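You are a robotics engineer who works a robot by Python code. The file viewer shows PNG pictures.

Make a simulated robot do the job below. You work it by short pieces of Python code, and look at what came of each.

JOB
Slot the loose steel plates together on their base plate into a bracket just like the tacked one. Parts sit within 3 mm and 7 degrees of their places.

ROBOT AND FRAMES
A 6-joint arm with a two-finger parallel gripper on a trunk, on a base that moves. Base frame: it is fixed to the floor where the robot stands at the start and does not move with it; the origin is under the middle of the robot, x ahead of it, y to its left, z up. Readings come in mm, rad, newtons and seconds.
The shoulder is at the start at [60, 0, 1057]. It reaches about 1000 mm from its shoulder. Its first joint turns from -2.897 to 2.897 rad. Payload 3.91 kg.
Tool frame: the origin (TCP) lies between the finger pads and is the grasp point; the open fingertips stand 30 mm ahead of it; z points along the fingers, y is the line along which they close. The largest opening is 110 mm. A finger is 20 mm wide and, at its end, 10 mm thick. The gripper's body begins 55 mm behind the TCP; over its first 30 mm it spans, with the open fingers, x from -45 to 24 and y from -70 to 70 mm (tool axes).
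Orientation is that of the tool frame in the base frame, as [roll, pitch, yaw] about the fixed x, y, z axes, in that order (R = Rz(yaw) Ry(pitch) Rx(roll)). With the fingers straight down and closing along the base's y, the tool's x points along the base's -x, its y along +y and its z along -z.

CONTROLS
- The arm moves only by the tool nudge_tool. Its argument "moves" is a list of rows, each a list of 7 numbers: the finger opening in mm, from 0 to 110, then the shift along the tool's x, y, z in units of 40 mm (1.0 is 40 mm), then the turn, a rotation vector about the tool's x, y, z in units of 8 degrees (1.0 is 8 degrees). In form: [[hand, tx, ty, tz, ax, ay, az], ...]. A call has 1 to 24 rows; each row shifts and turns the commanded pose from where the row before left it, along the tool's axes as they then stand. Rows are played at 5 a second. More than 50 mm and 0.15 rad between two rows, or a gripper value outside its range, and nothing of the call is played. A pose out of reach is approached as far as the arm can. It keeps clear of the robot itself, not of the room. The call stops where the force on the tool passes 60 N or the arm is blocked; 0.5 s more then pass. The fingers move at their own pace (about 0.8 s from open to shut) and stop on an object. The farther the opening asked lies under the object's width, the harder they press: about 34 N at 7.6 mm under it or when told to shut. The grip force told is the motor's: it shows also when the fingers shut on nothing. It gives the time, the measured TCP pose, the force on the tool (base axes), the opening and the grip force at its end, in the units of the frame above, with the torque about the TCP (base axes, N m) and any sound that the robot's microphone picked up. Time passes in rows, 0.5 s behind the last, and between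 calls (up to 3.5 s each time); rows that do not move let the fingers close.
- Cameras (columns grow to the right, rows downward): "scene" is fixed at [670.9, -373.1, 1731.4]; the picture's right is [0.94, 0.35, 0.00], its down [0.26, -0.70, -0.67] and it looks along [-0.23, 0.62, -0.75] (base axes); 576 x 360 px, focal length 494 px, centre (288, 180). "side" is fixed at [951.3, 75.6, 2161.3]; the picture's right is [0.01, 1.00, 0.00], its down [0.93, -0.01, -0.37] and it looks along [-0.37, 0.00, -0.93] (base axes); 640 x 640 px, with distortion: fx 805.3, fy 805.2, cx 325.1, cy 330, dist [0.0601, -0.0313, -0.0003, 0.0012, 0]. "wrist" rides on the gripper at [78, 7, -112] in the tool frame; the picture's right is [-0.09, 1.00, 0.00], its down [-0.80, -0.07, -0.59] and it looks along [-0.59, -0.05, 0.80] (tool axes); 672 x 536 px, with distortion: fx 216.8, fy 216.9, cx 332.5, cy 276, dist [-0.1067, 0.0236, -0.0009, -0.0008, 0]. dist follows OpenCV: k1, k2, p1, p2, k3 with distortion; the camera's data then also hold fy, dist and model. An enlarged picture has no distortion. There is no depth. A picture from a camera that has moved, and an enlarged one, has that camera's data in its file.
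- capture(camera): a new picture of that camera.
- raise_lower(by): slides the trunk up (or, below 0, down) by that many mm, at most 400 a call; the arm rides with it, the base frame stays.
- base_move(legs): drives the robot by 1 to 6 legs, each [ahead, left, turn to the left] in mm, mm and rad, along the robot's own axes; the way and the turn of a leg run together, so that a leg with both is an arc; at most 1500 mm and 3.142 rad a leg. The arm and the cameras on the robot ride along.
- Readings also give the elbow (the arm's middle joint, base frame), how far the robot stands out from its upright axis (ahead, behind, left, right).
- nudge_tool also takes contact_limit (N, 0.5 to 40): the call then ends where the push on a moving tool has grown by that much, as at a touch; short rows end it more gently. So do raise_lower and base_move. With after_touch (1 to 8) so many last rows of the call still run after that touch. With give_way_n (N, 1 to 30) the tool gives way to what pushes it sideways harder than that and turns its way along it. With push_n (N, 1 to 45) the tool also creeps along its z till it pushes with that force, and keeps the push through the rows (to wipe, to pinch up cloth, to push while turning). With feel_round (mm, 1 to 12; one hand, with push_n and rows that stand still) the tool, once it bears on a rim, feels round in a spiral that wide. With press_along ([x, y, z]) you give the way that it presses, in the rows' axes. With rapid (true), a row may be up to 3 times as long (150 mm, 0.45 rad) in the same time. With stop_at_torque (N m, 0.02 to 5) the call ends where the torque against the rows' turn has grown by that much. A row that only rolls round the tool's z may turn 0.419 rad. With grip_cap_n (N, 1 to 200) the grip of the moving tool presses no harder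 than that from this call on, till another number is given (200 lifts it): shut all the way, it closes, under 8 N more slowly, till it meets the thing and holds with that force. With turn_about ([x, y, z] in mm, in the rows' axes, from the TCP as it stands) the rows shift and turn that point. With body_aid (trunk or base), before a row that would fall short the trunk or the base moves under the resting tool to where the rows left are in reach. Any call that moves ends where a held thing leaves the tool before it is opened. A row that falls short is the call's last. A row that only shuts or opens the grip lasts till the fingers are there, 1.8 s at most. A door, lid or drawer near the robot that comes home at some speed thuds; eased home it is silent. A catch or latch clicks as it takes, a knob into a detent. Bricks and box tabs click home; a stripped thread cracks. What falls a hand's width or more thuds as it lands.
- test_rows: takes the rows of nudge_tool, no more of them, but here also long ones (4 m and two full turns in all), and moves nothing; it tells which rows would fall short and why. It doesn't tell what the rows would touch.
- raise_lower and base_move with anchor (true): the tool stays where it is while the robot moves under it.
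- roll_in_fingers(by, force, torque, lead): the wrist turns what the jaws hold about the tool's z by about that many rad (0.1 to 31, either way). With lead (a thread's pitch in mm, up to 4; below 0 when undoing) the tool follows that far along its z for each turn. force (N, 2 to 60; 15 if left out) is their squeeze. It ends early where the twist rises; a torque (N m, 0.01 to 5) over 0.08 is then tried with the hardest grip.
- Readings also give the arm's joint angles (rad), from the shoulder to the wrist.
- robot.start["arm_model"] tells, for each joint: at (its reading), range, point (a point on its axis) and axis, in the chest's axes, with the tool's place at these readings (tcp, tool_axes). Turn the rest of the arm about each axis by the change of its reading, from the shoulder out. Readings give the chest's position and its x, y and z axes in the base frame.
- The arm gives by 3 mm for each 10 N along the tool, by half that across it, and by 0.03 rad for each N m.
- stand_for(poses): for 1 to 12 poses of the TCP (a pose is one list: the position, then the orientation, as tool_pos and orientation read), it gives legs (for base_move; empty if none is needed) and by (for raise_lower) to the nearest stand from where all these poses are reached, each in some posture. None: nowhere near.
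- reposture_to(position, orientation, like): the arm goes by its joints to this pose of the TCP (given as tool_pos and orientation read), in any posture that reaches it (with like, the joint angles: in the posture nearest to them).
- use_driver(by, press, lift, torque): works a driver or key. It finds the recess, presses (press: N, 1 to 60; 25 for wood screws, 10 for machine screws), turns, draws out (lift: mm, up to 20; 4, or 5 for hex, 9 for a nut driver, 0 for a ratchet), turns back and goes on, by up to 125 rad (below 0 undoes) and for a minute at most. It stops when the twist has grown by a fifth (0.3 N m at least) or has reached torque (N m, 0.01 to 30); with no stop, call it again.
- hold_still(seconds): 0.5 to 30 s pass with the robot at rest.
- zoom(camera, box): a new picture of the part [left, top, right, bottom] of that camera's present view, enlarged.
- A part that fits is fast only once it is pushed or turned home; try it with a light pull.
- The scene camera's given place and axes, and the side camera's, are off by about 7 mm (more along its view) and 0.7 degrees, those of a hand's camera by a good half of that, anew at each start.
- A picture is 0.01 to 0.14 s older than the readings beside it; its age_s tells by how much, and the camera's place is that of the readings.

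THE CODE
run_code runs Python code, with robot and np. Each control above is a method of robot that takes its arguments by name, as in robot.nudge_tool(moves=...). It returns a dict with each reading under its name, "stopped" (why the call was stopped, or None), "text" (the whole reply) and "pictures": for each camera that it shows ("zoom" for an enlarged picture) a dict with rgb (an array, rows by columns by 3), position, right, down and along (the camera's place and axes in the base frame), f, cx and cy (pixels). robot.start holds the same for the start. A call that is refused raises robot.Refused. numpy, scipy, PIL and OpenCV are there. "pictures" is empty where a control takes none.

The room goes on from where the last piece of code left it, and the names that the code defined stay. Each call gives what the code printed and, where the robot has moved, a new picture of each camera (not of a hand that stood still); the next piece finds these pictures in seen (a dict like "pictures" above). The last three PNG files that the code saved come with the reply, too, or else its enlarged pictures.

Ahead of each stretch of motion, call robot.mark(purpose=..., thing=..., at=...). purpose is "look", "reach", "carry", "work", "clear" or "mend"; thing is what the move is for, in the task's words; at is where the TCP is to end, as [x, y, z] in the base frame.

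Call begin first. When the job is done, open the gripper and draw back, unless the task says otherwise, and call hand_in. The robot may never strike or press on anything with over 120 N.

Request:
begin()

```text
The code runs in /workdir/runs/start0.
time: 0.0
tool_pos: [403.3, -289.9, 1106.9]
orientation: [3.141, 0.0, -3.14]
contact_force: [0.5, 0.3, 1.0]
ft_torque: [-0.01, 0.01, -0.01]
opening: 110.2
grasp_force: 0.1
joint angles: [0.555, 0.391, 0.0, 1.503, 0.0, 1.25, -0.553]
elbow: [159.0, -60.2, 1473.3]
trunk travel left (down, up): [-472.0, 68.0]
robot x, y, heading: [-1.9, -1.2, 0.003]
stands out: [490.0, 280.0, 280.0, 360.0]
chest position: [0.3, 0.9, 1056.5]
chest axes: [[1.0, 0.0, -0.0006], [0.0, 1.0, 0.0008], [0.0006, -0.0008, 1.0]]
at 0 s; pictures: scene, wrist, side
```

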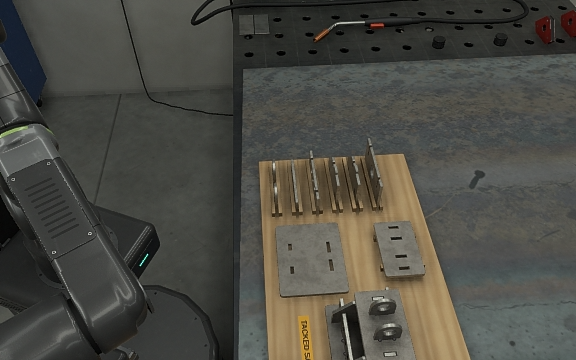

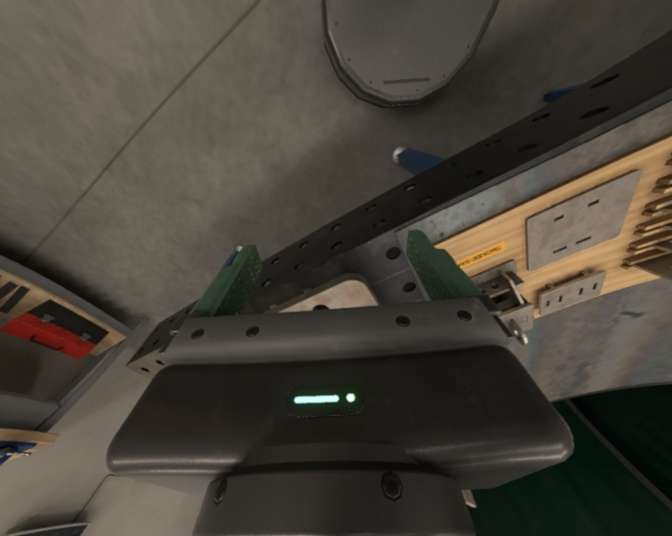

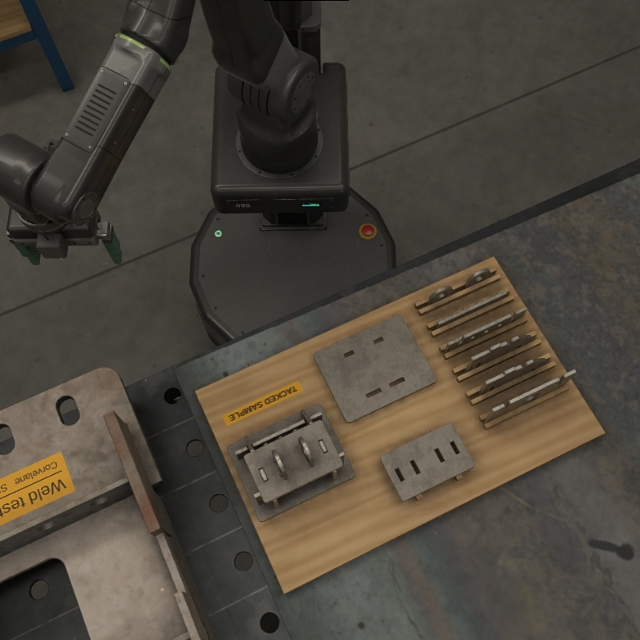

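```python
from PIL import Image
import cv2
print(robot.start.keys())
print(robot.start['arm_model'])
def save(p,name):
    Image.fromarray(p['rgb']).save(name)
Z={}
def zoom(cam,box,name):
    r=robot.zoom(camera=cam,box=box)
    p=r['pictures']['zoom']; Z[name]=p; save(p,name+'.png'); print(name,p['rgb'].shape,{k:v for k,v in p.items() if k!='rgb'})
    return p
zoom('side',[215,385,365,535],'s_sample')
zoom('side',[400,255,590,445],'s_rack')
zoom('side',[300,310,500,510],'s_base')
```

```text
dict_keys(['stopped', 'text', 'time', 'tool_pos', 'orientation', 'contact_force', 'ft_torque', 'opening', 'grasp_force', 'joint angles', 'elbow', 'trunk travel left (down, up)', 'robot x, y, heading', 'stands out', 'chest position', 'chest axes', 'pictures', 'arm_model'])
{'at': [0.55414, 0.3906, 0.0, 1.5022, -0.00017, 1.24896, -0.55414], 'range': [[-2.86234, 2.86234], [-1.46608, 2.05949], [0.0, 0.0], [0.03491, 2.6529], [-2.86234, 2.86234], [-2.00713, 2.00713], [-3.00197, 3.00197]], 'point': [[59.5, 0.7, -179.8], [59.4, 0.8, 0.2], [101.1, -24.9, 119.5], [159.0, -60.7, 416.9], [238.5, -109.9, 333.1], [401.8, -287.6, 255.9], [401.8, -287.6, 185.9]], 'axis': [[0.0006, -0.0008, -1.0], [0.5263, 0.8503, -0.0003], [0.0, 0.0, 0.0], [0.5263, 0.8503, -0.0003], [0.8068, -0.4995, -0.3155], [0.5262, 0.8503, -0.0005], [0.0005, -0.0009, -1.0]], 'slides': [False, False, False, False, False, False, False], 'tcp': [401.9, -287.7, 50.9], 'tool_axes': [[-1.0, 0.0001, -0.0005], [0.0001, 1.0, -0.0009], [0.0005, -0.0009, -1.0]]}
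s_sample (640, 640, 3) {'position': array([ 951.3,   75.6, 2161.3]), 'right': array([0.0101, 0.9999, 0.    ]), 'down': array([ 0.9307, -0.0094, -0.3656]), 'along': array([-0.3655,  0.0037, -0.9308]), 'f': 3438.5, 'cx': 469.6, 'cy': -233.5, 'age_s': 0.103}
s_rack (640, 640, 3) {'position': array([ 951.3,   75.6, 2161.3]), 'right': array([0.0101, 0.9999, 0.    ]), 'down': array([ 0.9307, -0.0094, -0.3656]), 'along': array([-0.3655,  0.0037, -0.9308]), 'f': 2715.8, 'cx': -249.5, 'cy': 252.6, 'age_s': 0.103}
s_base (640, 640, 3) {'position': array([ 951.3,   75.6, 2161.3]), 'right': array([0.0101, 0.9999, 0.    ]), 'down': array([ 0.9307, -0.0094, -0.3656]), 'along': array([-0.3655,  0.0037, -0.9308]), 'f': 2582.4, 'cx': 80.8, 'cy': 64.1, 'age_s': 0.103}
at 0 s; pictures: s_sample.png, s_rack.png, s_base.png
```

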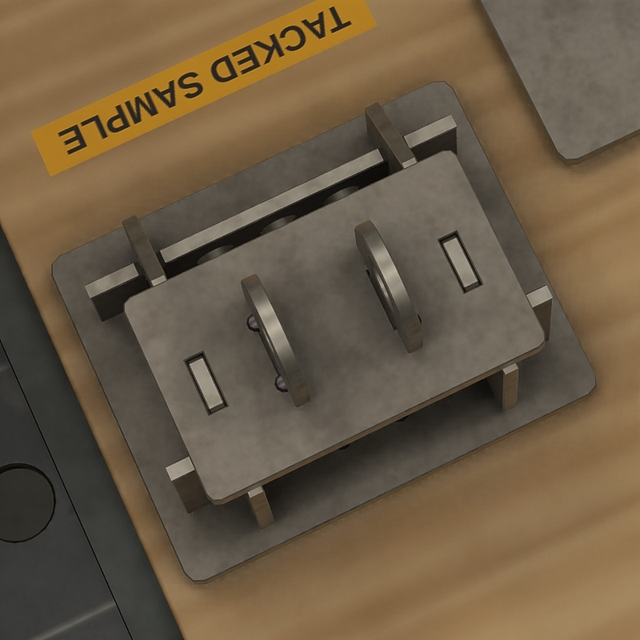

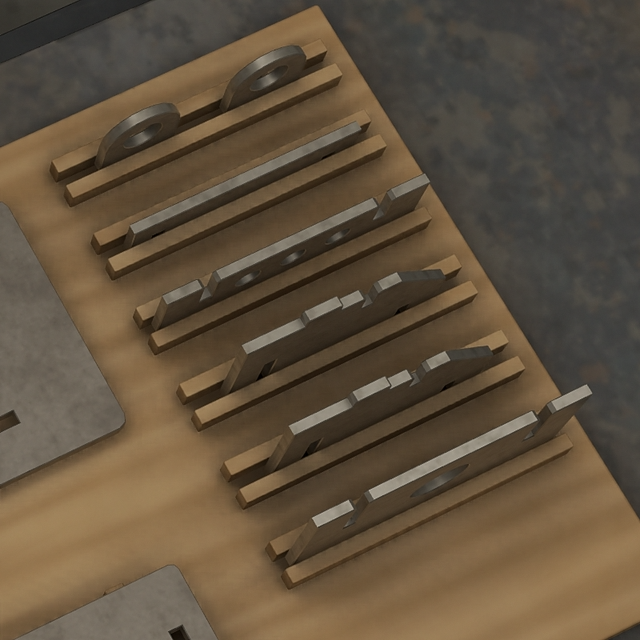

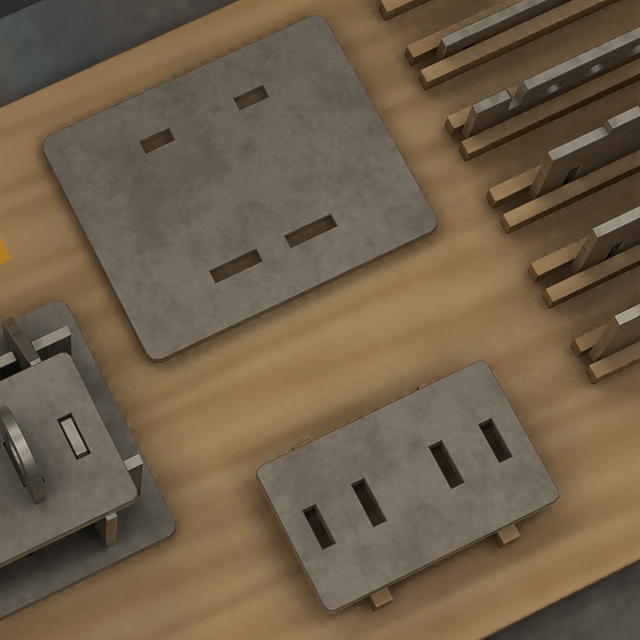

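```python
zoom('scene',[310,275,430,360],'c_sample')
zoom('scene',[255,130,400,225],'c_rack')
zoom('scene',[265,205,435,305],'c_base')
```

```text
c_sample (360, 576, 3) {'position': array([ 670.9, -373.1, 1731.4]), 'right': array([0.9371, 0.349 , 0.    ]), 'down': array([ 0.26  , -0.6983, -0.6669]), 'along': array([-0.2328,  0.625 , -0.7451]), 'f': 2094.5, 'cx': -59.3, 'cy': -402.4, 'age_s': 0.13}
c_rack (360, 576, 3) {'position': array([ 670.9, -373.1, 1731.4]), 'right': array([0.9371, 0.349 , 0.    ]), 'down': array([ 0.26  , -0.6983, -0.6669]), 'along': array([-0.2328,  0.625 , -0.7451]), 'f': 1874.1, 'cx': 138.3, 'cy': 189.5, 'age_s': 0.13}
c_base (360, 576, 3) {'position': array([ 670.9, -373.1, 1731.4]), 'right': array([0.9371, 0.349 , 0.    ]), 'down': array([ 0.26  , -0.6983, -0.6669]), 'along': array([-0.2328,  0.625 , -0.7451]), 'f': 1675.6, 'cx': 77.9, 'cy': -74.1, 'age_s': 0.13}
at 0 s; pictures: c_sample.png, c_rack.png, c_base.png
```

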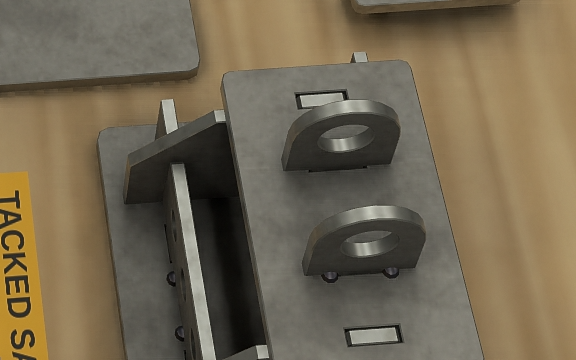

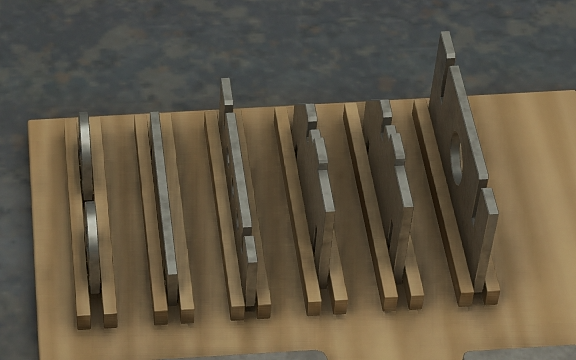

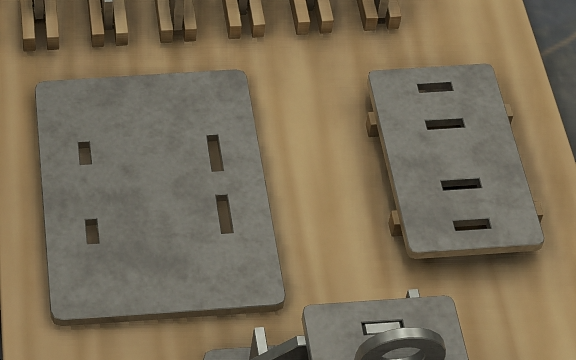

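```python
zoom('side',[445,320,552,427],'s_r2')
zoom('side',[410,260,530,380],'s_r1')
zoom('side',[475,345,585,455],'s_r3')
```

```text
s_r2 (640, 640, 3) {'position': array([ 951.3,   75.6, 2161.3]), 'right': array([0.0101, 0.9999, 0.    ]), 'down': array([ 0.9307, -0.0094, -0.3656]), 'along': array([-0.3655,  0.0037, -0.9308]), 'f': 4828.6, 'cx': -715.1, 'cy': 59.7, 'age_s': 0.103}
s_r1 (640, 640, 3) {'position': array([ 951.3,   75.6, 2161.3]), 'right': array([0.0101, 0.9999, 0.    ]), 'down': array([ 0.9307, -0.0094, -0.3656]), 'along': array([-0.3655,  0.0037, -0.9308]), 'f': 4301.6, 'cx': -451.1, 'cy': 373.2, 'age_s': 0.103}
s_r3 (640, 640, 3) {'position': array([ 951.3,   75.6, 2161.3]), 'right': array([0.0101, 0.9999, 0.    ]), 'down': array([ 0.9307, -0.0094, -0.3656]), 'along': array([-0.3655,  0.0037, -0.9308]), 'f': 4702.6, 'cx': -869.7, 'cy': -87.5, 'age_s': 0.103}
at 0 s; pictures: s_r2.png, s_r1.png, s_r3.png
```

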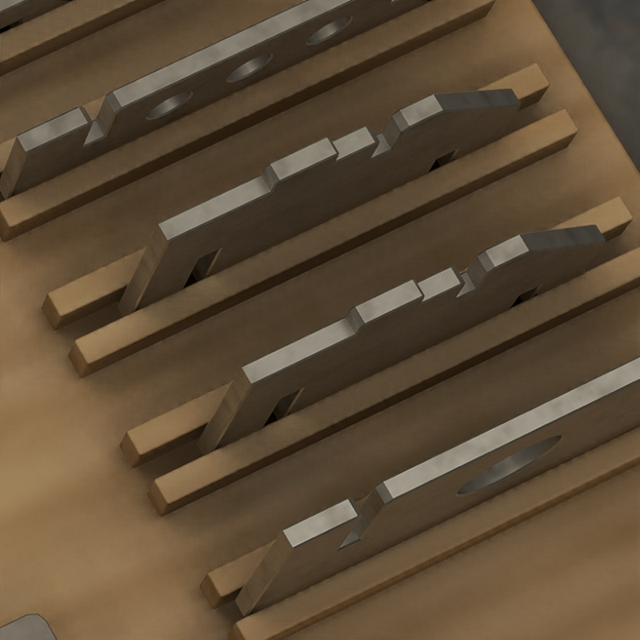

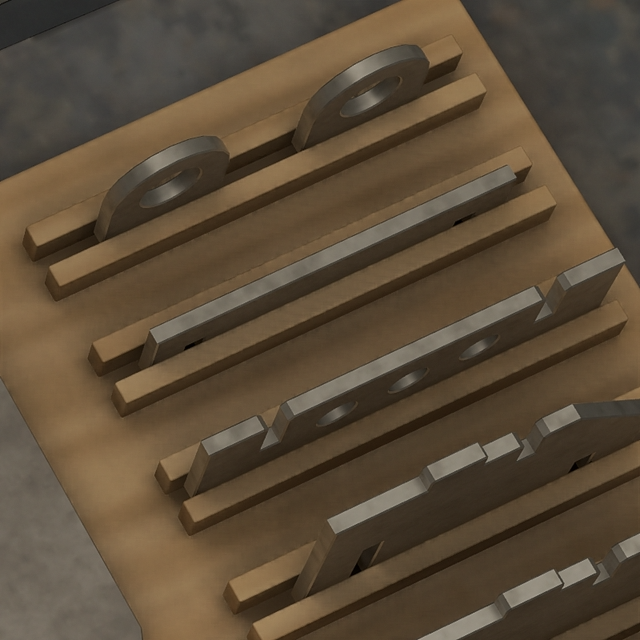

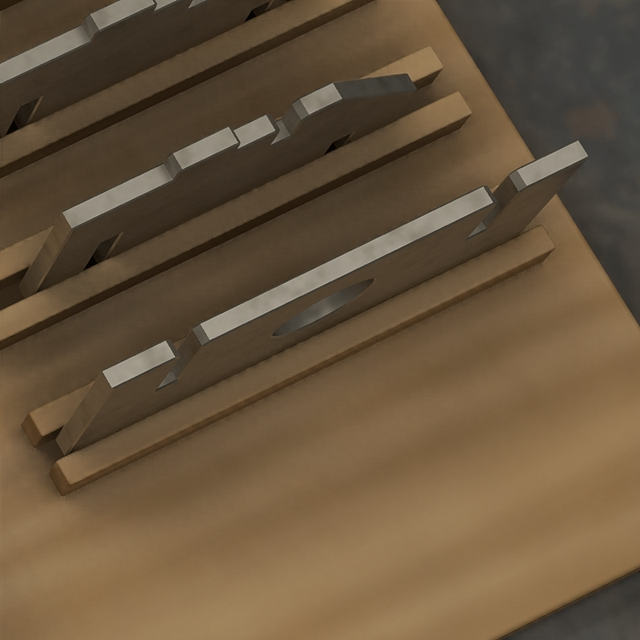

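```python
def up(name,k=2):
    im=Image.fromarray(Z[name]['rgb']); im.resize((im.width*k,im.height*k),Image.BICUBIC).save(name+'.png')
zoom('scene',[260,145,356,220],'c_r1');up('c_r1')
zoom('scene',[305,135,400,215],'c_r2');up('c_r2')
zoom('wrist',[455,240,567,350],'w_sample');up('w_sample')
```

```text
c_r1 (360, 576, 3) {'position': array([ 670.9, -373.1, 1731.4]), 'right': array([0.9371, 0.349 , 0.    ]), 'down': array([ 0.26  , -0.6983, -0.6669]), 'along': array([-0.2328,  0.625 , -0.7451]), 'f': 2373.8, 'cx': 192.0, 'cy': 168.0, 'age_s': 0.13}
c_r2 (360, 576, 3) {'position': array([ 670.9, -373.1, 1731.4]), 'right': array([0.9371, 0.349 , 0.    ]), 'down': array([ 0.26  , -0.6983, -0.6669]), 'along': array([-0.2328,  0.625 , -0.7451]), 'f': 2225.5, 'cx': -2.2, 'cy': 202.5, 'age_s': 0.13}
w_sample (538, 672, 3) {'position': array([ 325.3, -281.5, 1217.6]), 'right': array([8.780e-02, 9.961e-01, 8.000e-04]), 'down': array([ 0.8017, -0.0711,  0.5936]), 'along': array([ 0.5914, -0.0514, -0.8047]), 'f': 940.4, 'cx': -514.6, 'cy': 173.7, 'age_s': 0.023}
at 0 s; pictures: c_r1.png, c_r2.png, w_sample.png
```

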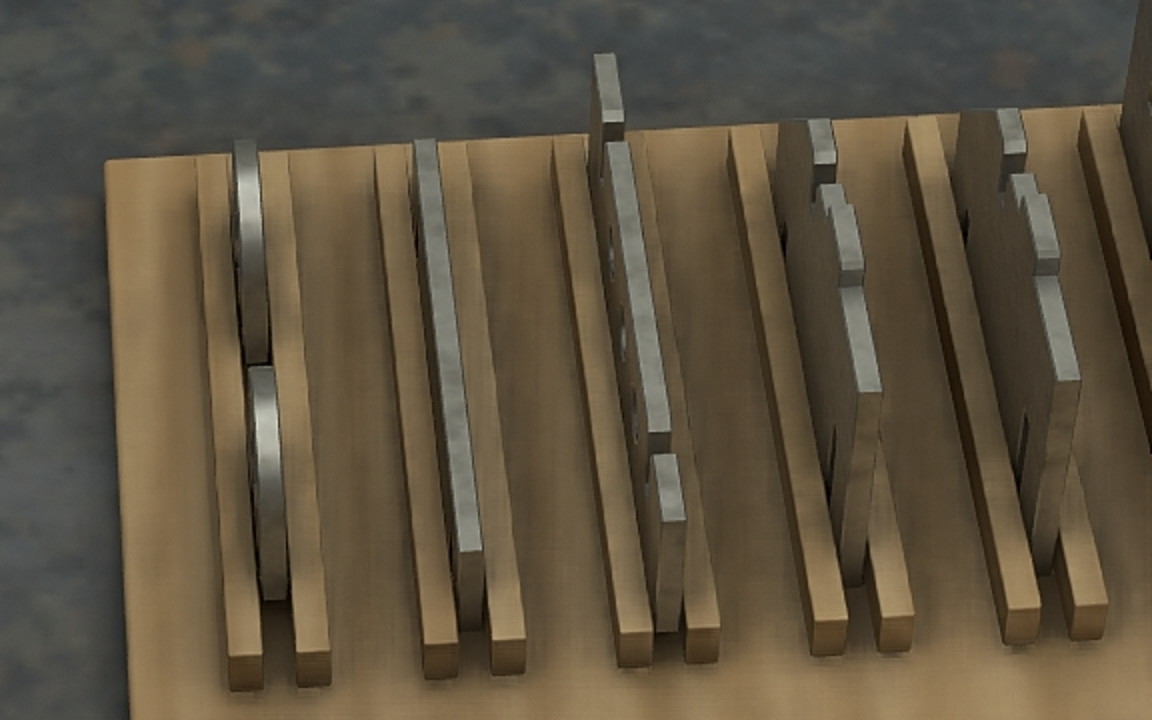

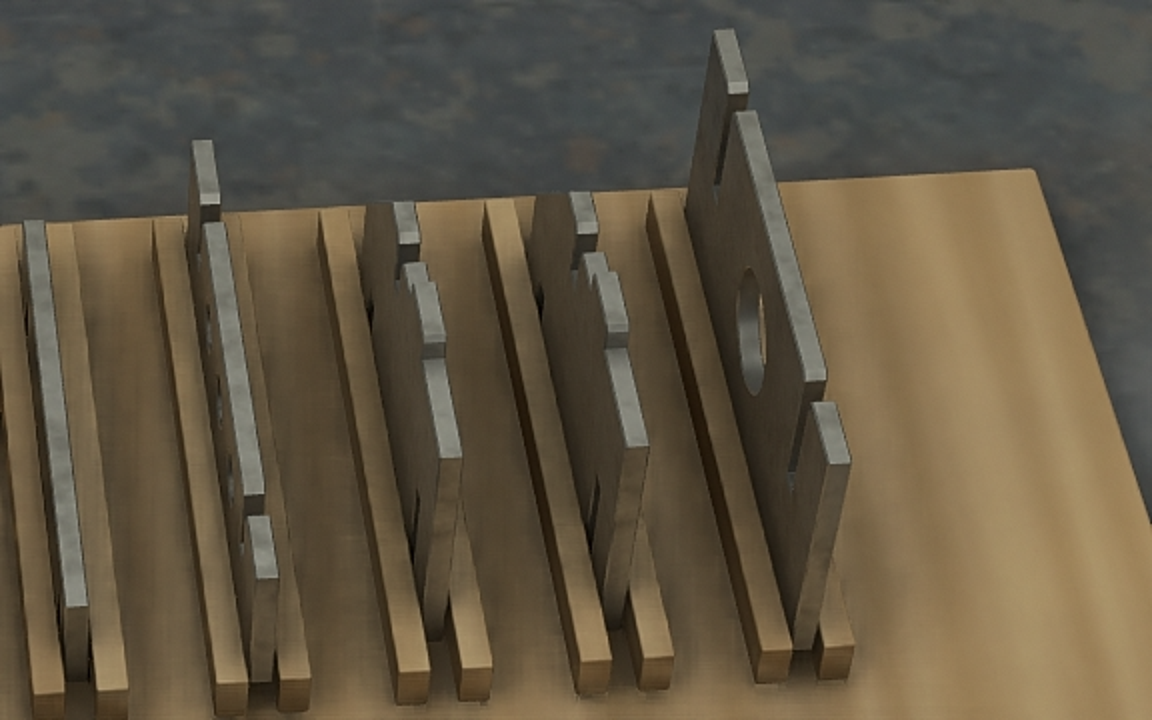

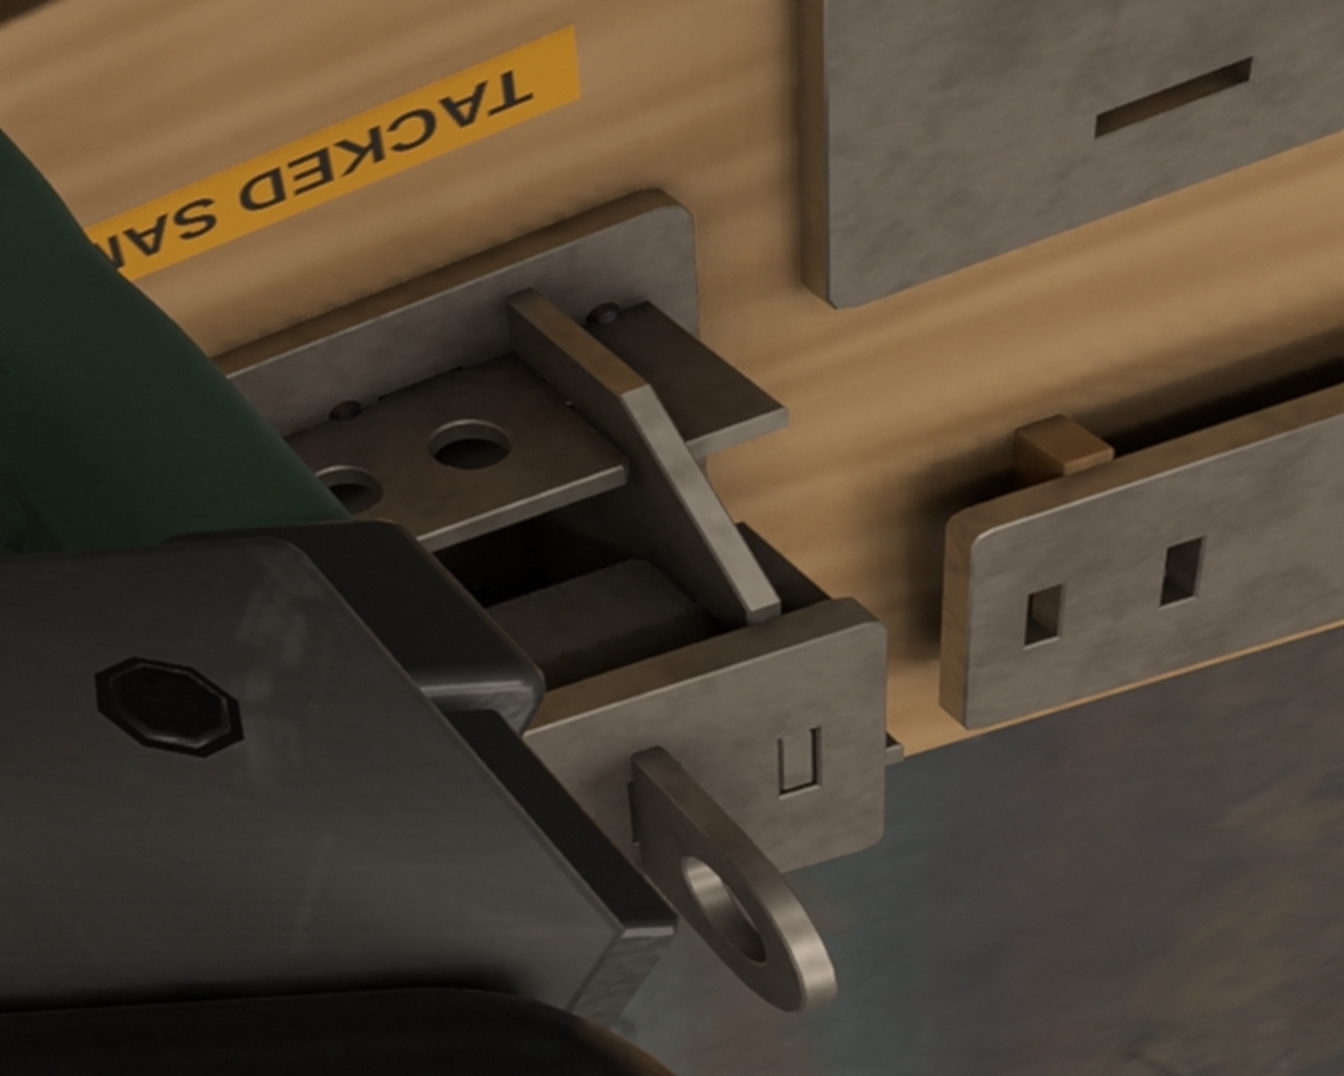

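```python
import time, pickle
for c,p in robot.start['pictures'].items(): print(c,{k:v for k,v in p.items() if k!='rgb'})
def mosaic(cam,box,k=6):
    W,H={'side':(640,640),'scene':(576,360),'wrist':(672,536)}[cam]
    w,h=int(np.ceil(W/k)),int(np.ceil(H/k))
    nx=max(1,int(np.ceil((box[2]-box[0]-w)/(w*0.85)))+1); ny=max(1,int(np.ceil((box[3]-box[1]-h)/(h*0.85)))+1)
    xs=np.linspace(box[0],max(box[0],box[2]-w),nx).astype(int); ys=np.linspace(box[1],max(box[1],box[3]-h),ny).astype(int)
    ps=[]
    for y in ys:
        for x in xs:
            ps.append(robot.zoom(camera=cam,box=[int(x),int(y),int(min(W,x+w)),int(min(H,y+h))])['pictures']['zoom'])
    f={'side':805.3,'scene':494.,'wrist':216.8}[cam]*k
    x0=min((-.5-p['cx'])/p['f'] for p in ps); x1=max((p['rgb'].shape[1]-.5-p['cx'])/p['f'] for p in ps)
    y0=min((-.5-p['cy'])/p['f'] for p in ps); y1=max((p['rgb'].shape[0]-.5-p['cy'])/p['f'] for p in ps)
    cx,cy=-x0*f,-y0*f; Wm,Hm=int((x1-x0)*f),int((y1-y0)*f)
    acc=np.zeros((Hm,Wm,3),np.float32); wt=np.zeros((Hm,Wm),np.float32)
    for p in ps:
        s=f/p['f']; M=np.array([[s,0,cx-s*p['cx']],[0,s,cy-s*p['cy']]])
        hh,ww=p['rgb'].shape[:2]
        m=np.outer(np.minimum(np.minimum(np.arange(hh),np.arange(hh)[::-1]),30),np.minimum(np.minimum(np.arange(ww),np.arange(ww)[::-1]),30)).astype(np.float32)
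        a=cv2.warpAffine(p['rgb'].astype(np.float32),M,(Wm,Hm),flags=cv2.INTER_CUBIC,borderMode=cv2.BORDER_REPLICATE); b=cv2.warpAffine(m,M,(Wm,Hm))
        acc+=a*b[...,None]; wt+=b
    out=dict(ps[0]); out.update(rgb=np.clip(acc/np.maximum(wt,1e-6)[...,None],0,255).astype(np.uint8),f=f,cx=cx,cy=cy,cam=cam)
    return out
t=time.time()
M={}
M['side0']=mosaic('side',[190,250,610,600])
M['scene0']=mosaic('scene',[250,130,475,360])
M['wrist0']=mosaic('wrist',[440,150,672,350],k=4)
M['sideg0']=mosaic('side',[0,170,130,280])
print(time.time()-t,[(k,v['rgb'].shape) for k,v in M.items()])
save(M['scene0'],'a.png');save(M['sideg0'],'b.png')
im=Image.fromarray(M['wrist0']['rgb']); im.save('c.png')
```

```text
scene {'position': array([ 670.9, -373.1, 1731.4]), 'right': array([0.9371, 0.349 , 0.    ]), 'down': array([ 0.26  , -0.6983, -0.6669]), 'along': array([-0.2328,  0.625 , -0.7451]), 'f': 494.5, 'cx': 288.0, 'cy': 180.0, 'age_s': 0.13}
wrist {'position': array([ 325.3, -281.5, 1217.6]), 'right': array([8.780e-02, 9.961e-01, 8.000e-04]), 'down': array([ 0.8017, -0.0711,  0.5936]), 'along': array([ 0.5914, -0.0514, -0.8047]), 'f': 216.8, 'cx': 332.5, 'cy': 276.0, 'fy': 216.9, 'dist': array([-0.1067,  0.0236, -0.0009, -0.0008,  0.    ]), 'model': 'radial', 'age_s': 0.023}
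side {'position': array([ 951.3,   75.6, 2161.3]), 'right': array([0.0101, 0.9999, 0.    ]), 'down': array([ 0.9307, -0.0094, -0.3656]), 'along': array([-0.3655,  0.0037, -0.9308]), 'f': 805.3, 'cx': 325.1, 'cy': 330.0, 'fy': 805.2, 'dist': array([ 0.0601, -0.0313, -0.0003,  0.0012,  0.    ]), 'model': 'radial', 'age_s': 0.103}
41.37904238700867 [('side0', (2092, 2508, 3)), ('scene0', (1378, 1348, 3)), ('wrist0', (953, 1081, 3)), ('sideg0', (658, 775, 3))]
at 0 s; pictures: a.png, b.png, c.png
```

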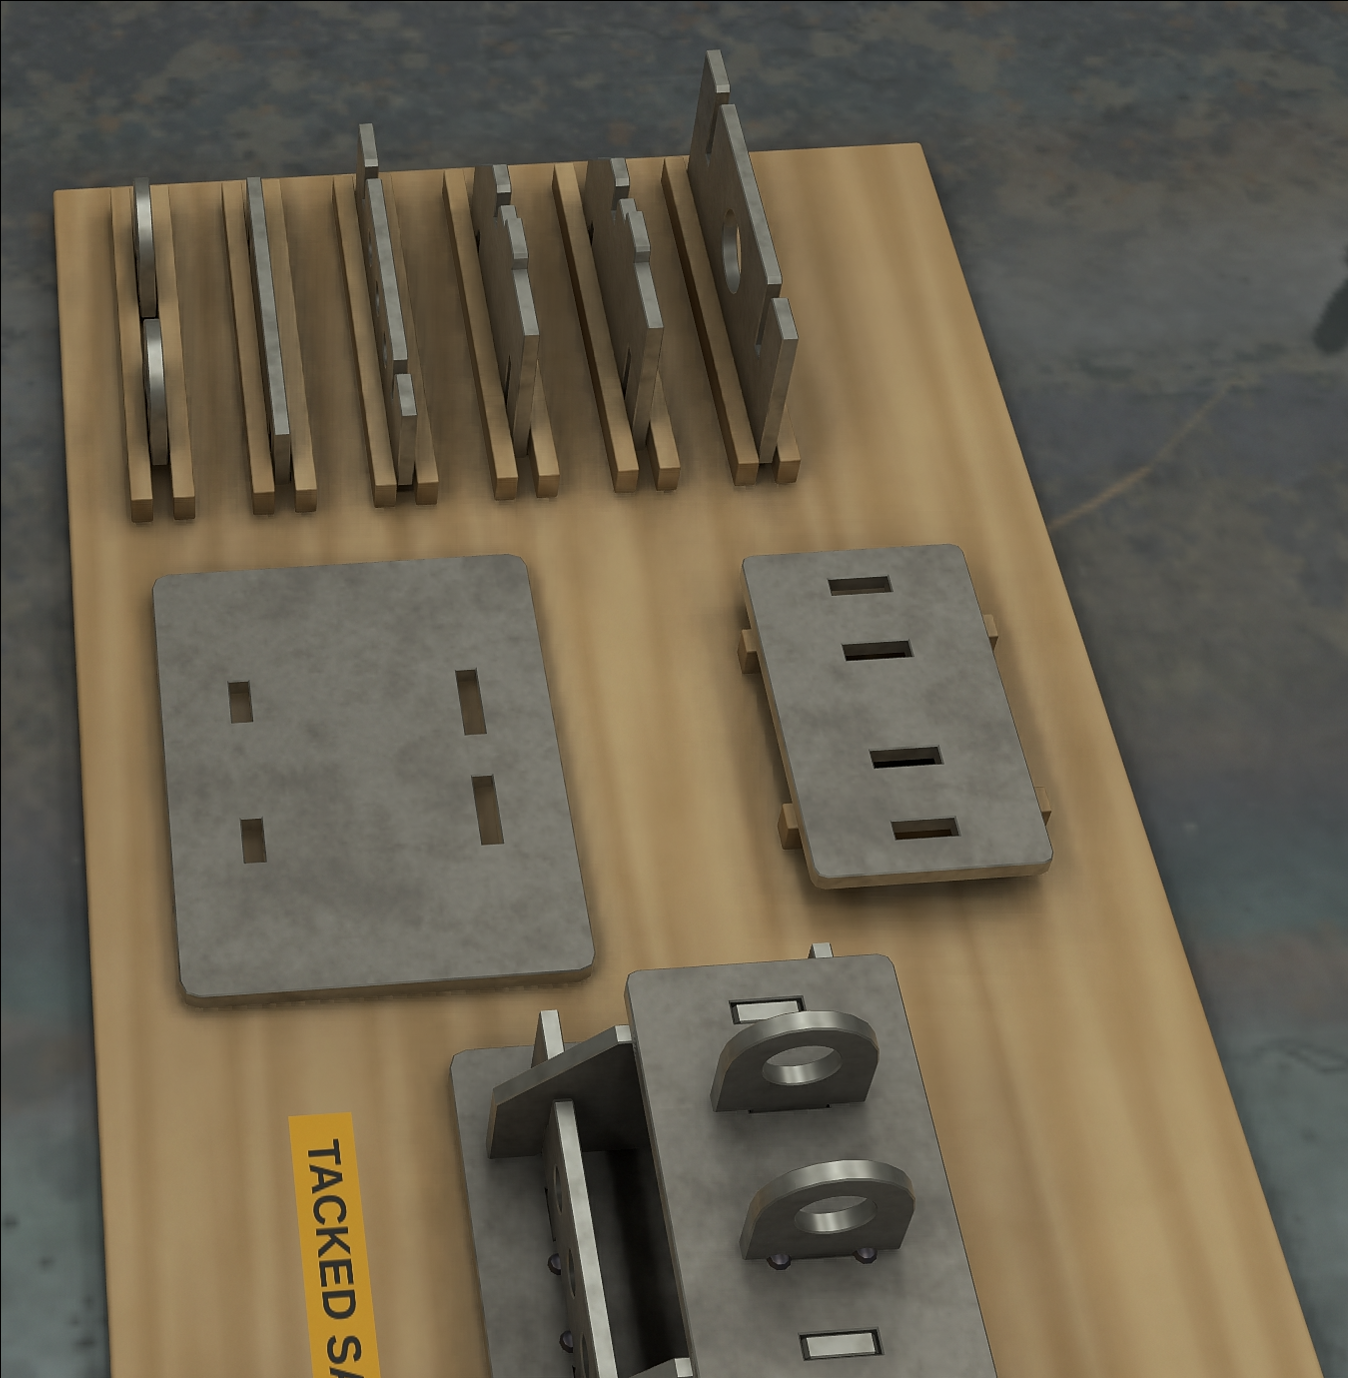

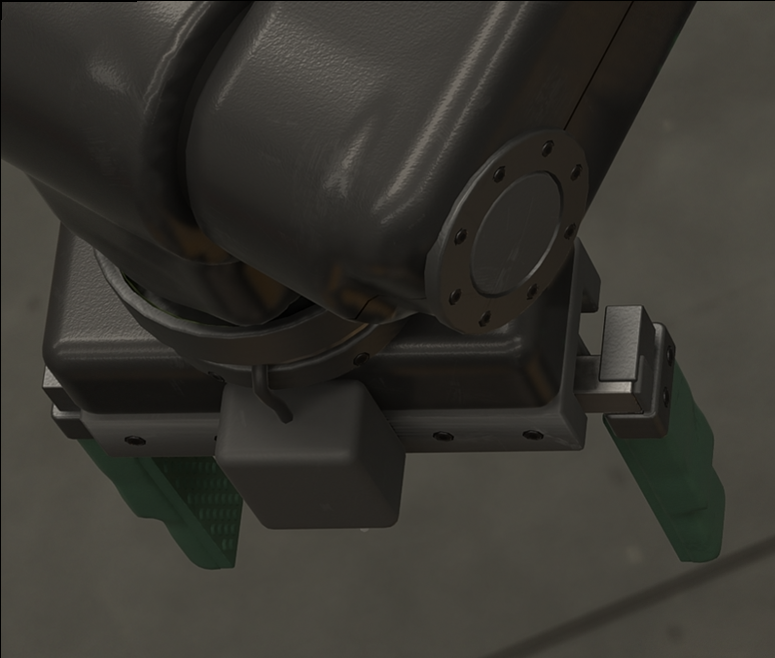

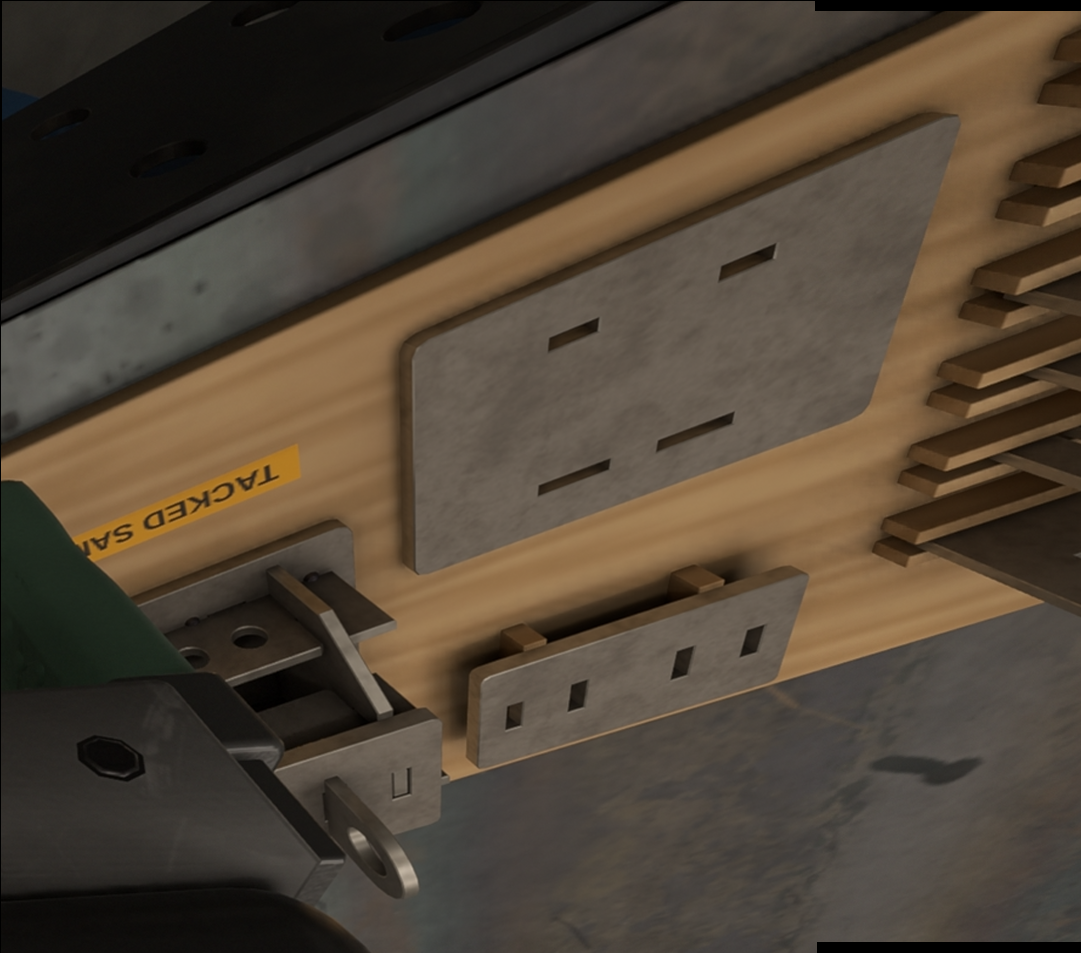

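```python
def crop(p,box,name,k=1,gain=1.0):
    im=Image.fromarray(np.clip(p['rgb'][box[1]:box[3],box[0]:box[2]]*gain,0,255).astype(np.uint8))
    if k!=1: im=im.resize((int(im.width*k),int(im.height*k)),Image.BICUBIC)
    im.save(name)
crop(M['side0'],[700,350,1800,1550],'a.png',1,1.3)
crop(M['side0'],[1300,0,2400,1100],'b.png',1,1.3)
crop(M['side0'],[0,750,1100,2092],'c.png',1,1.3)
```

```text
at 0 s; pictures: a.png, b.png, c.png
```

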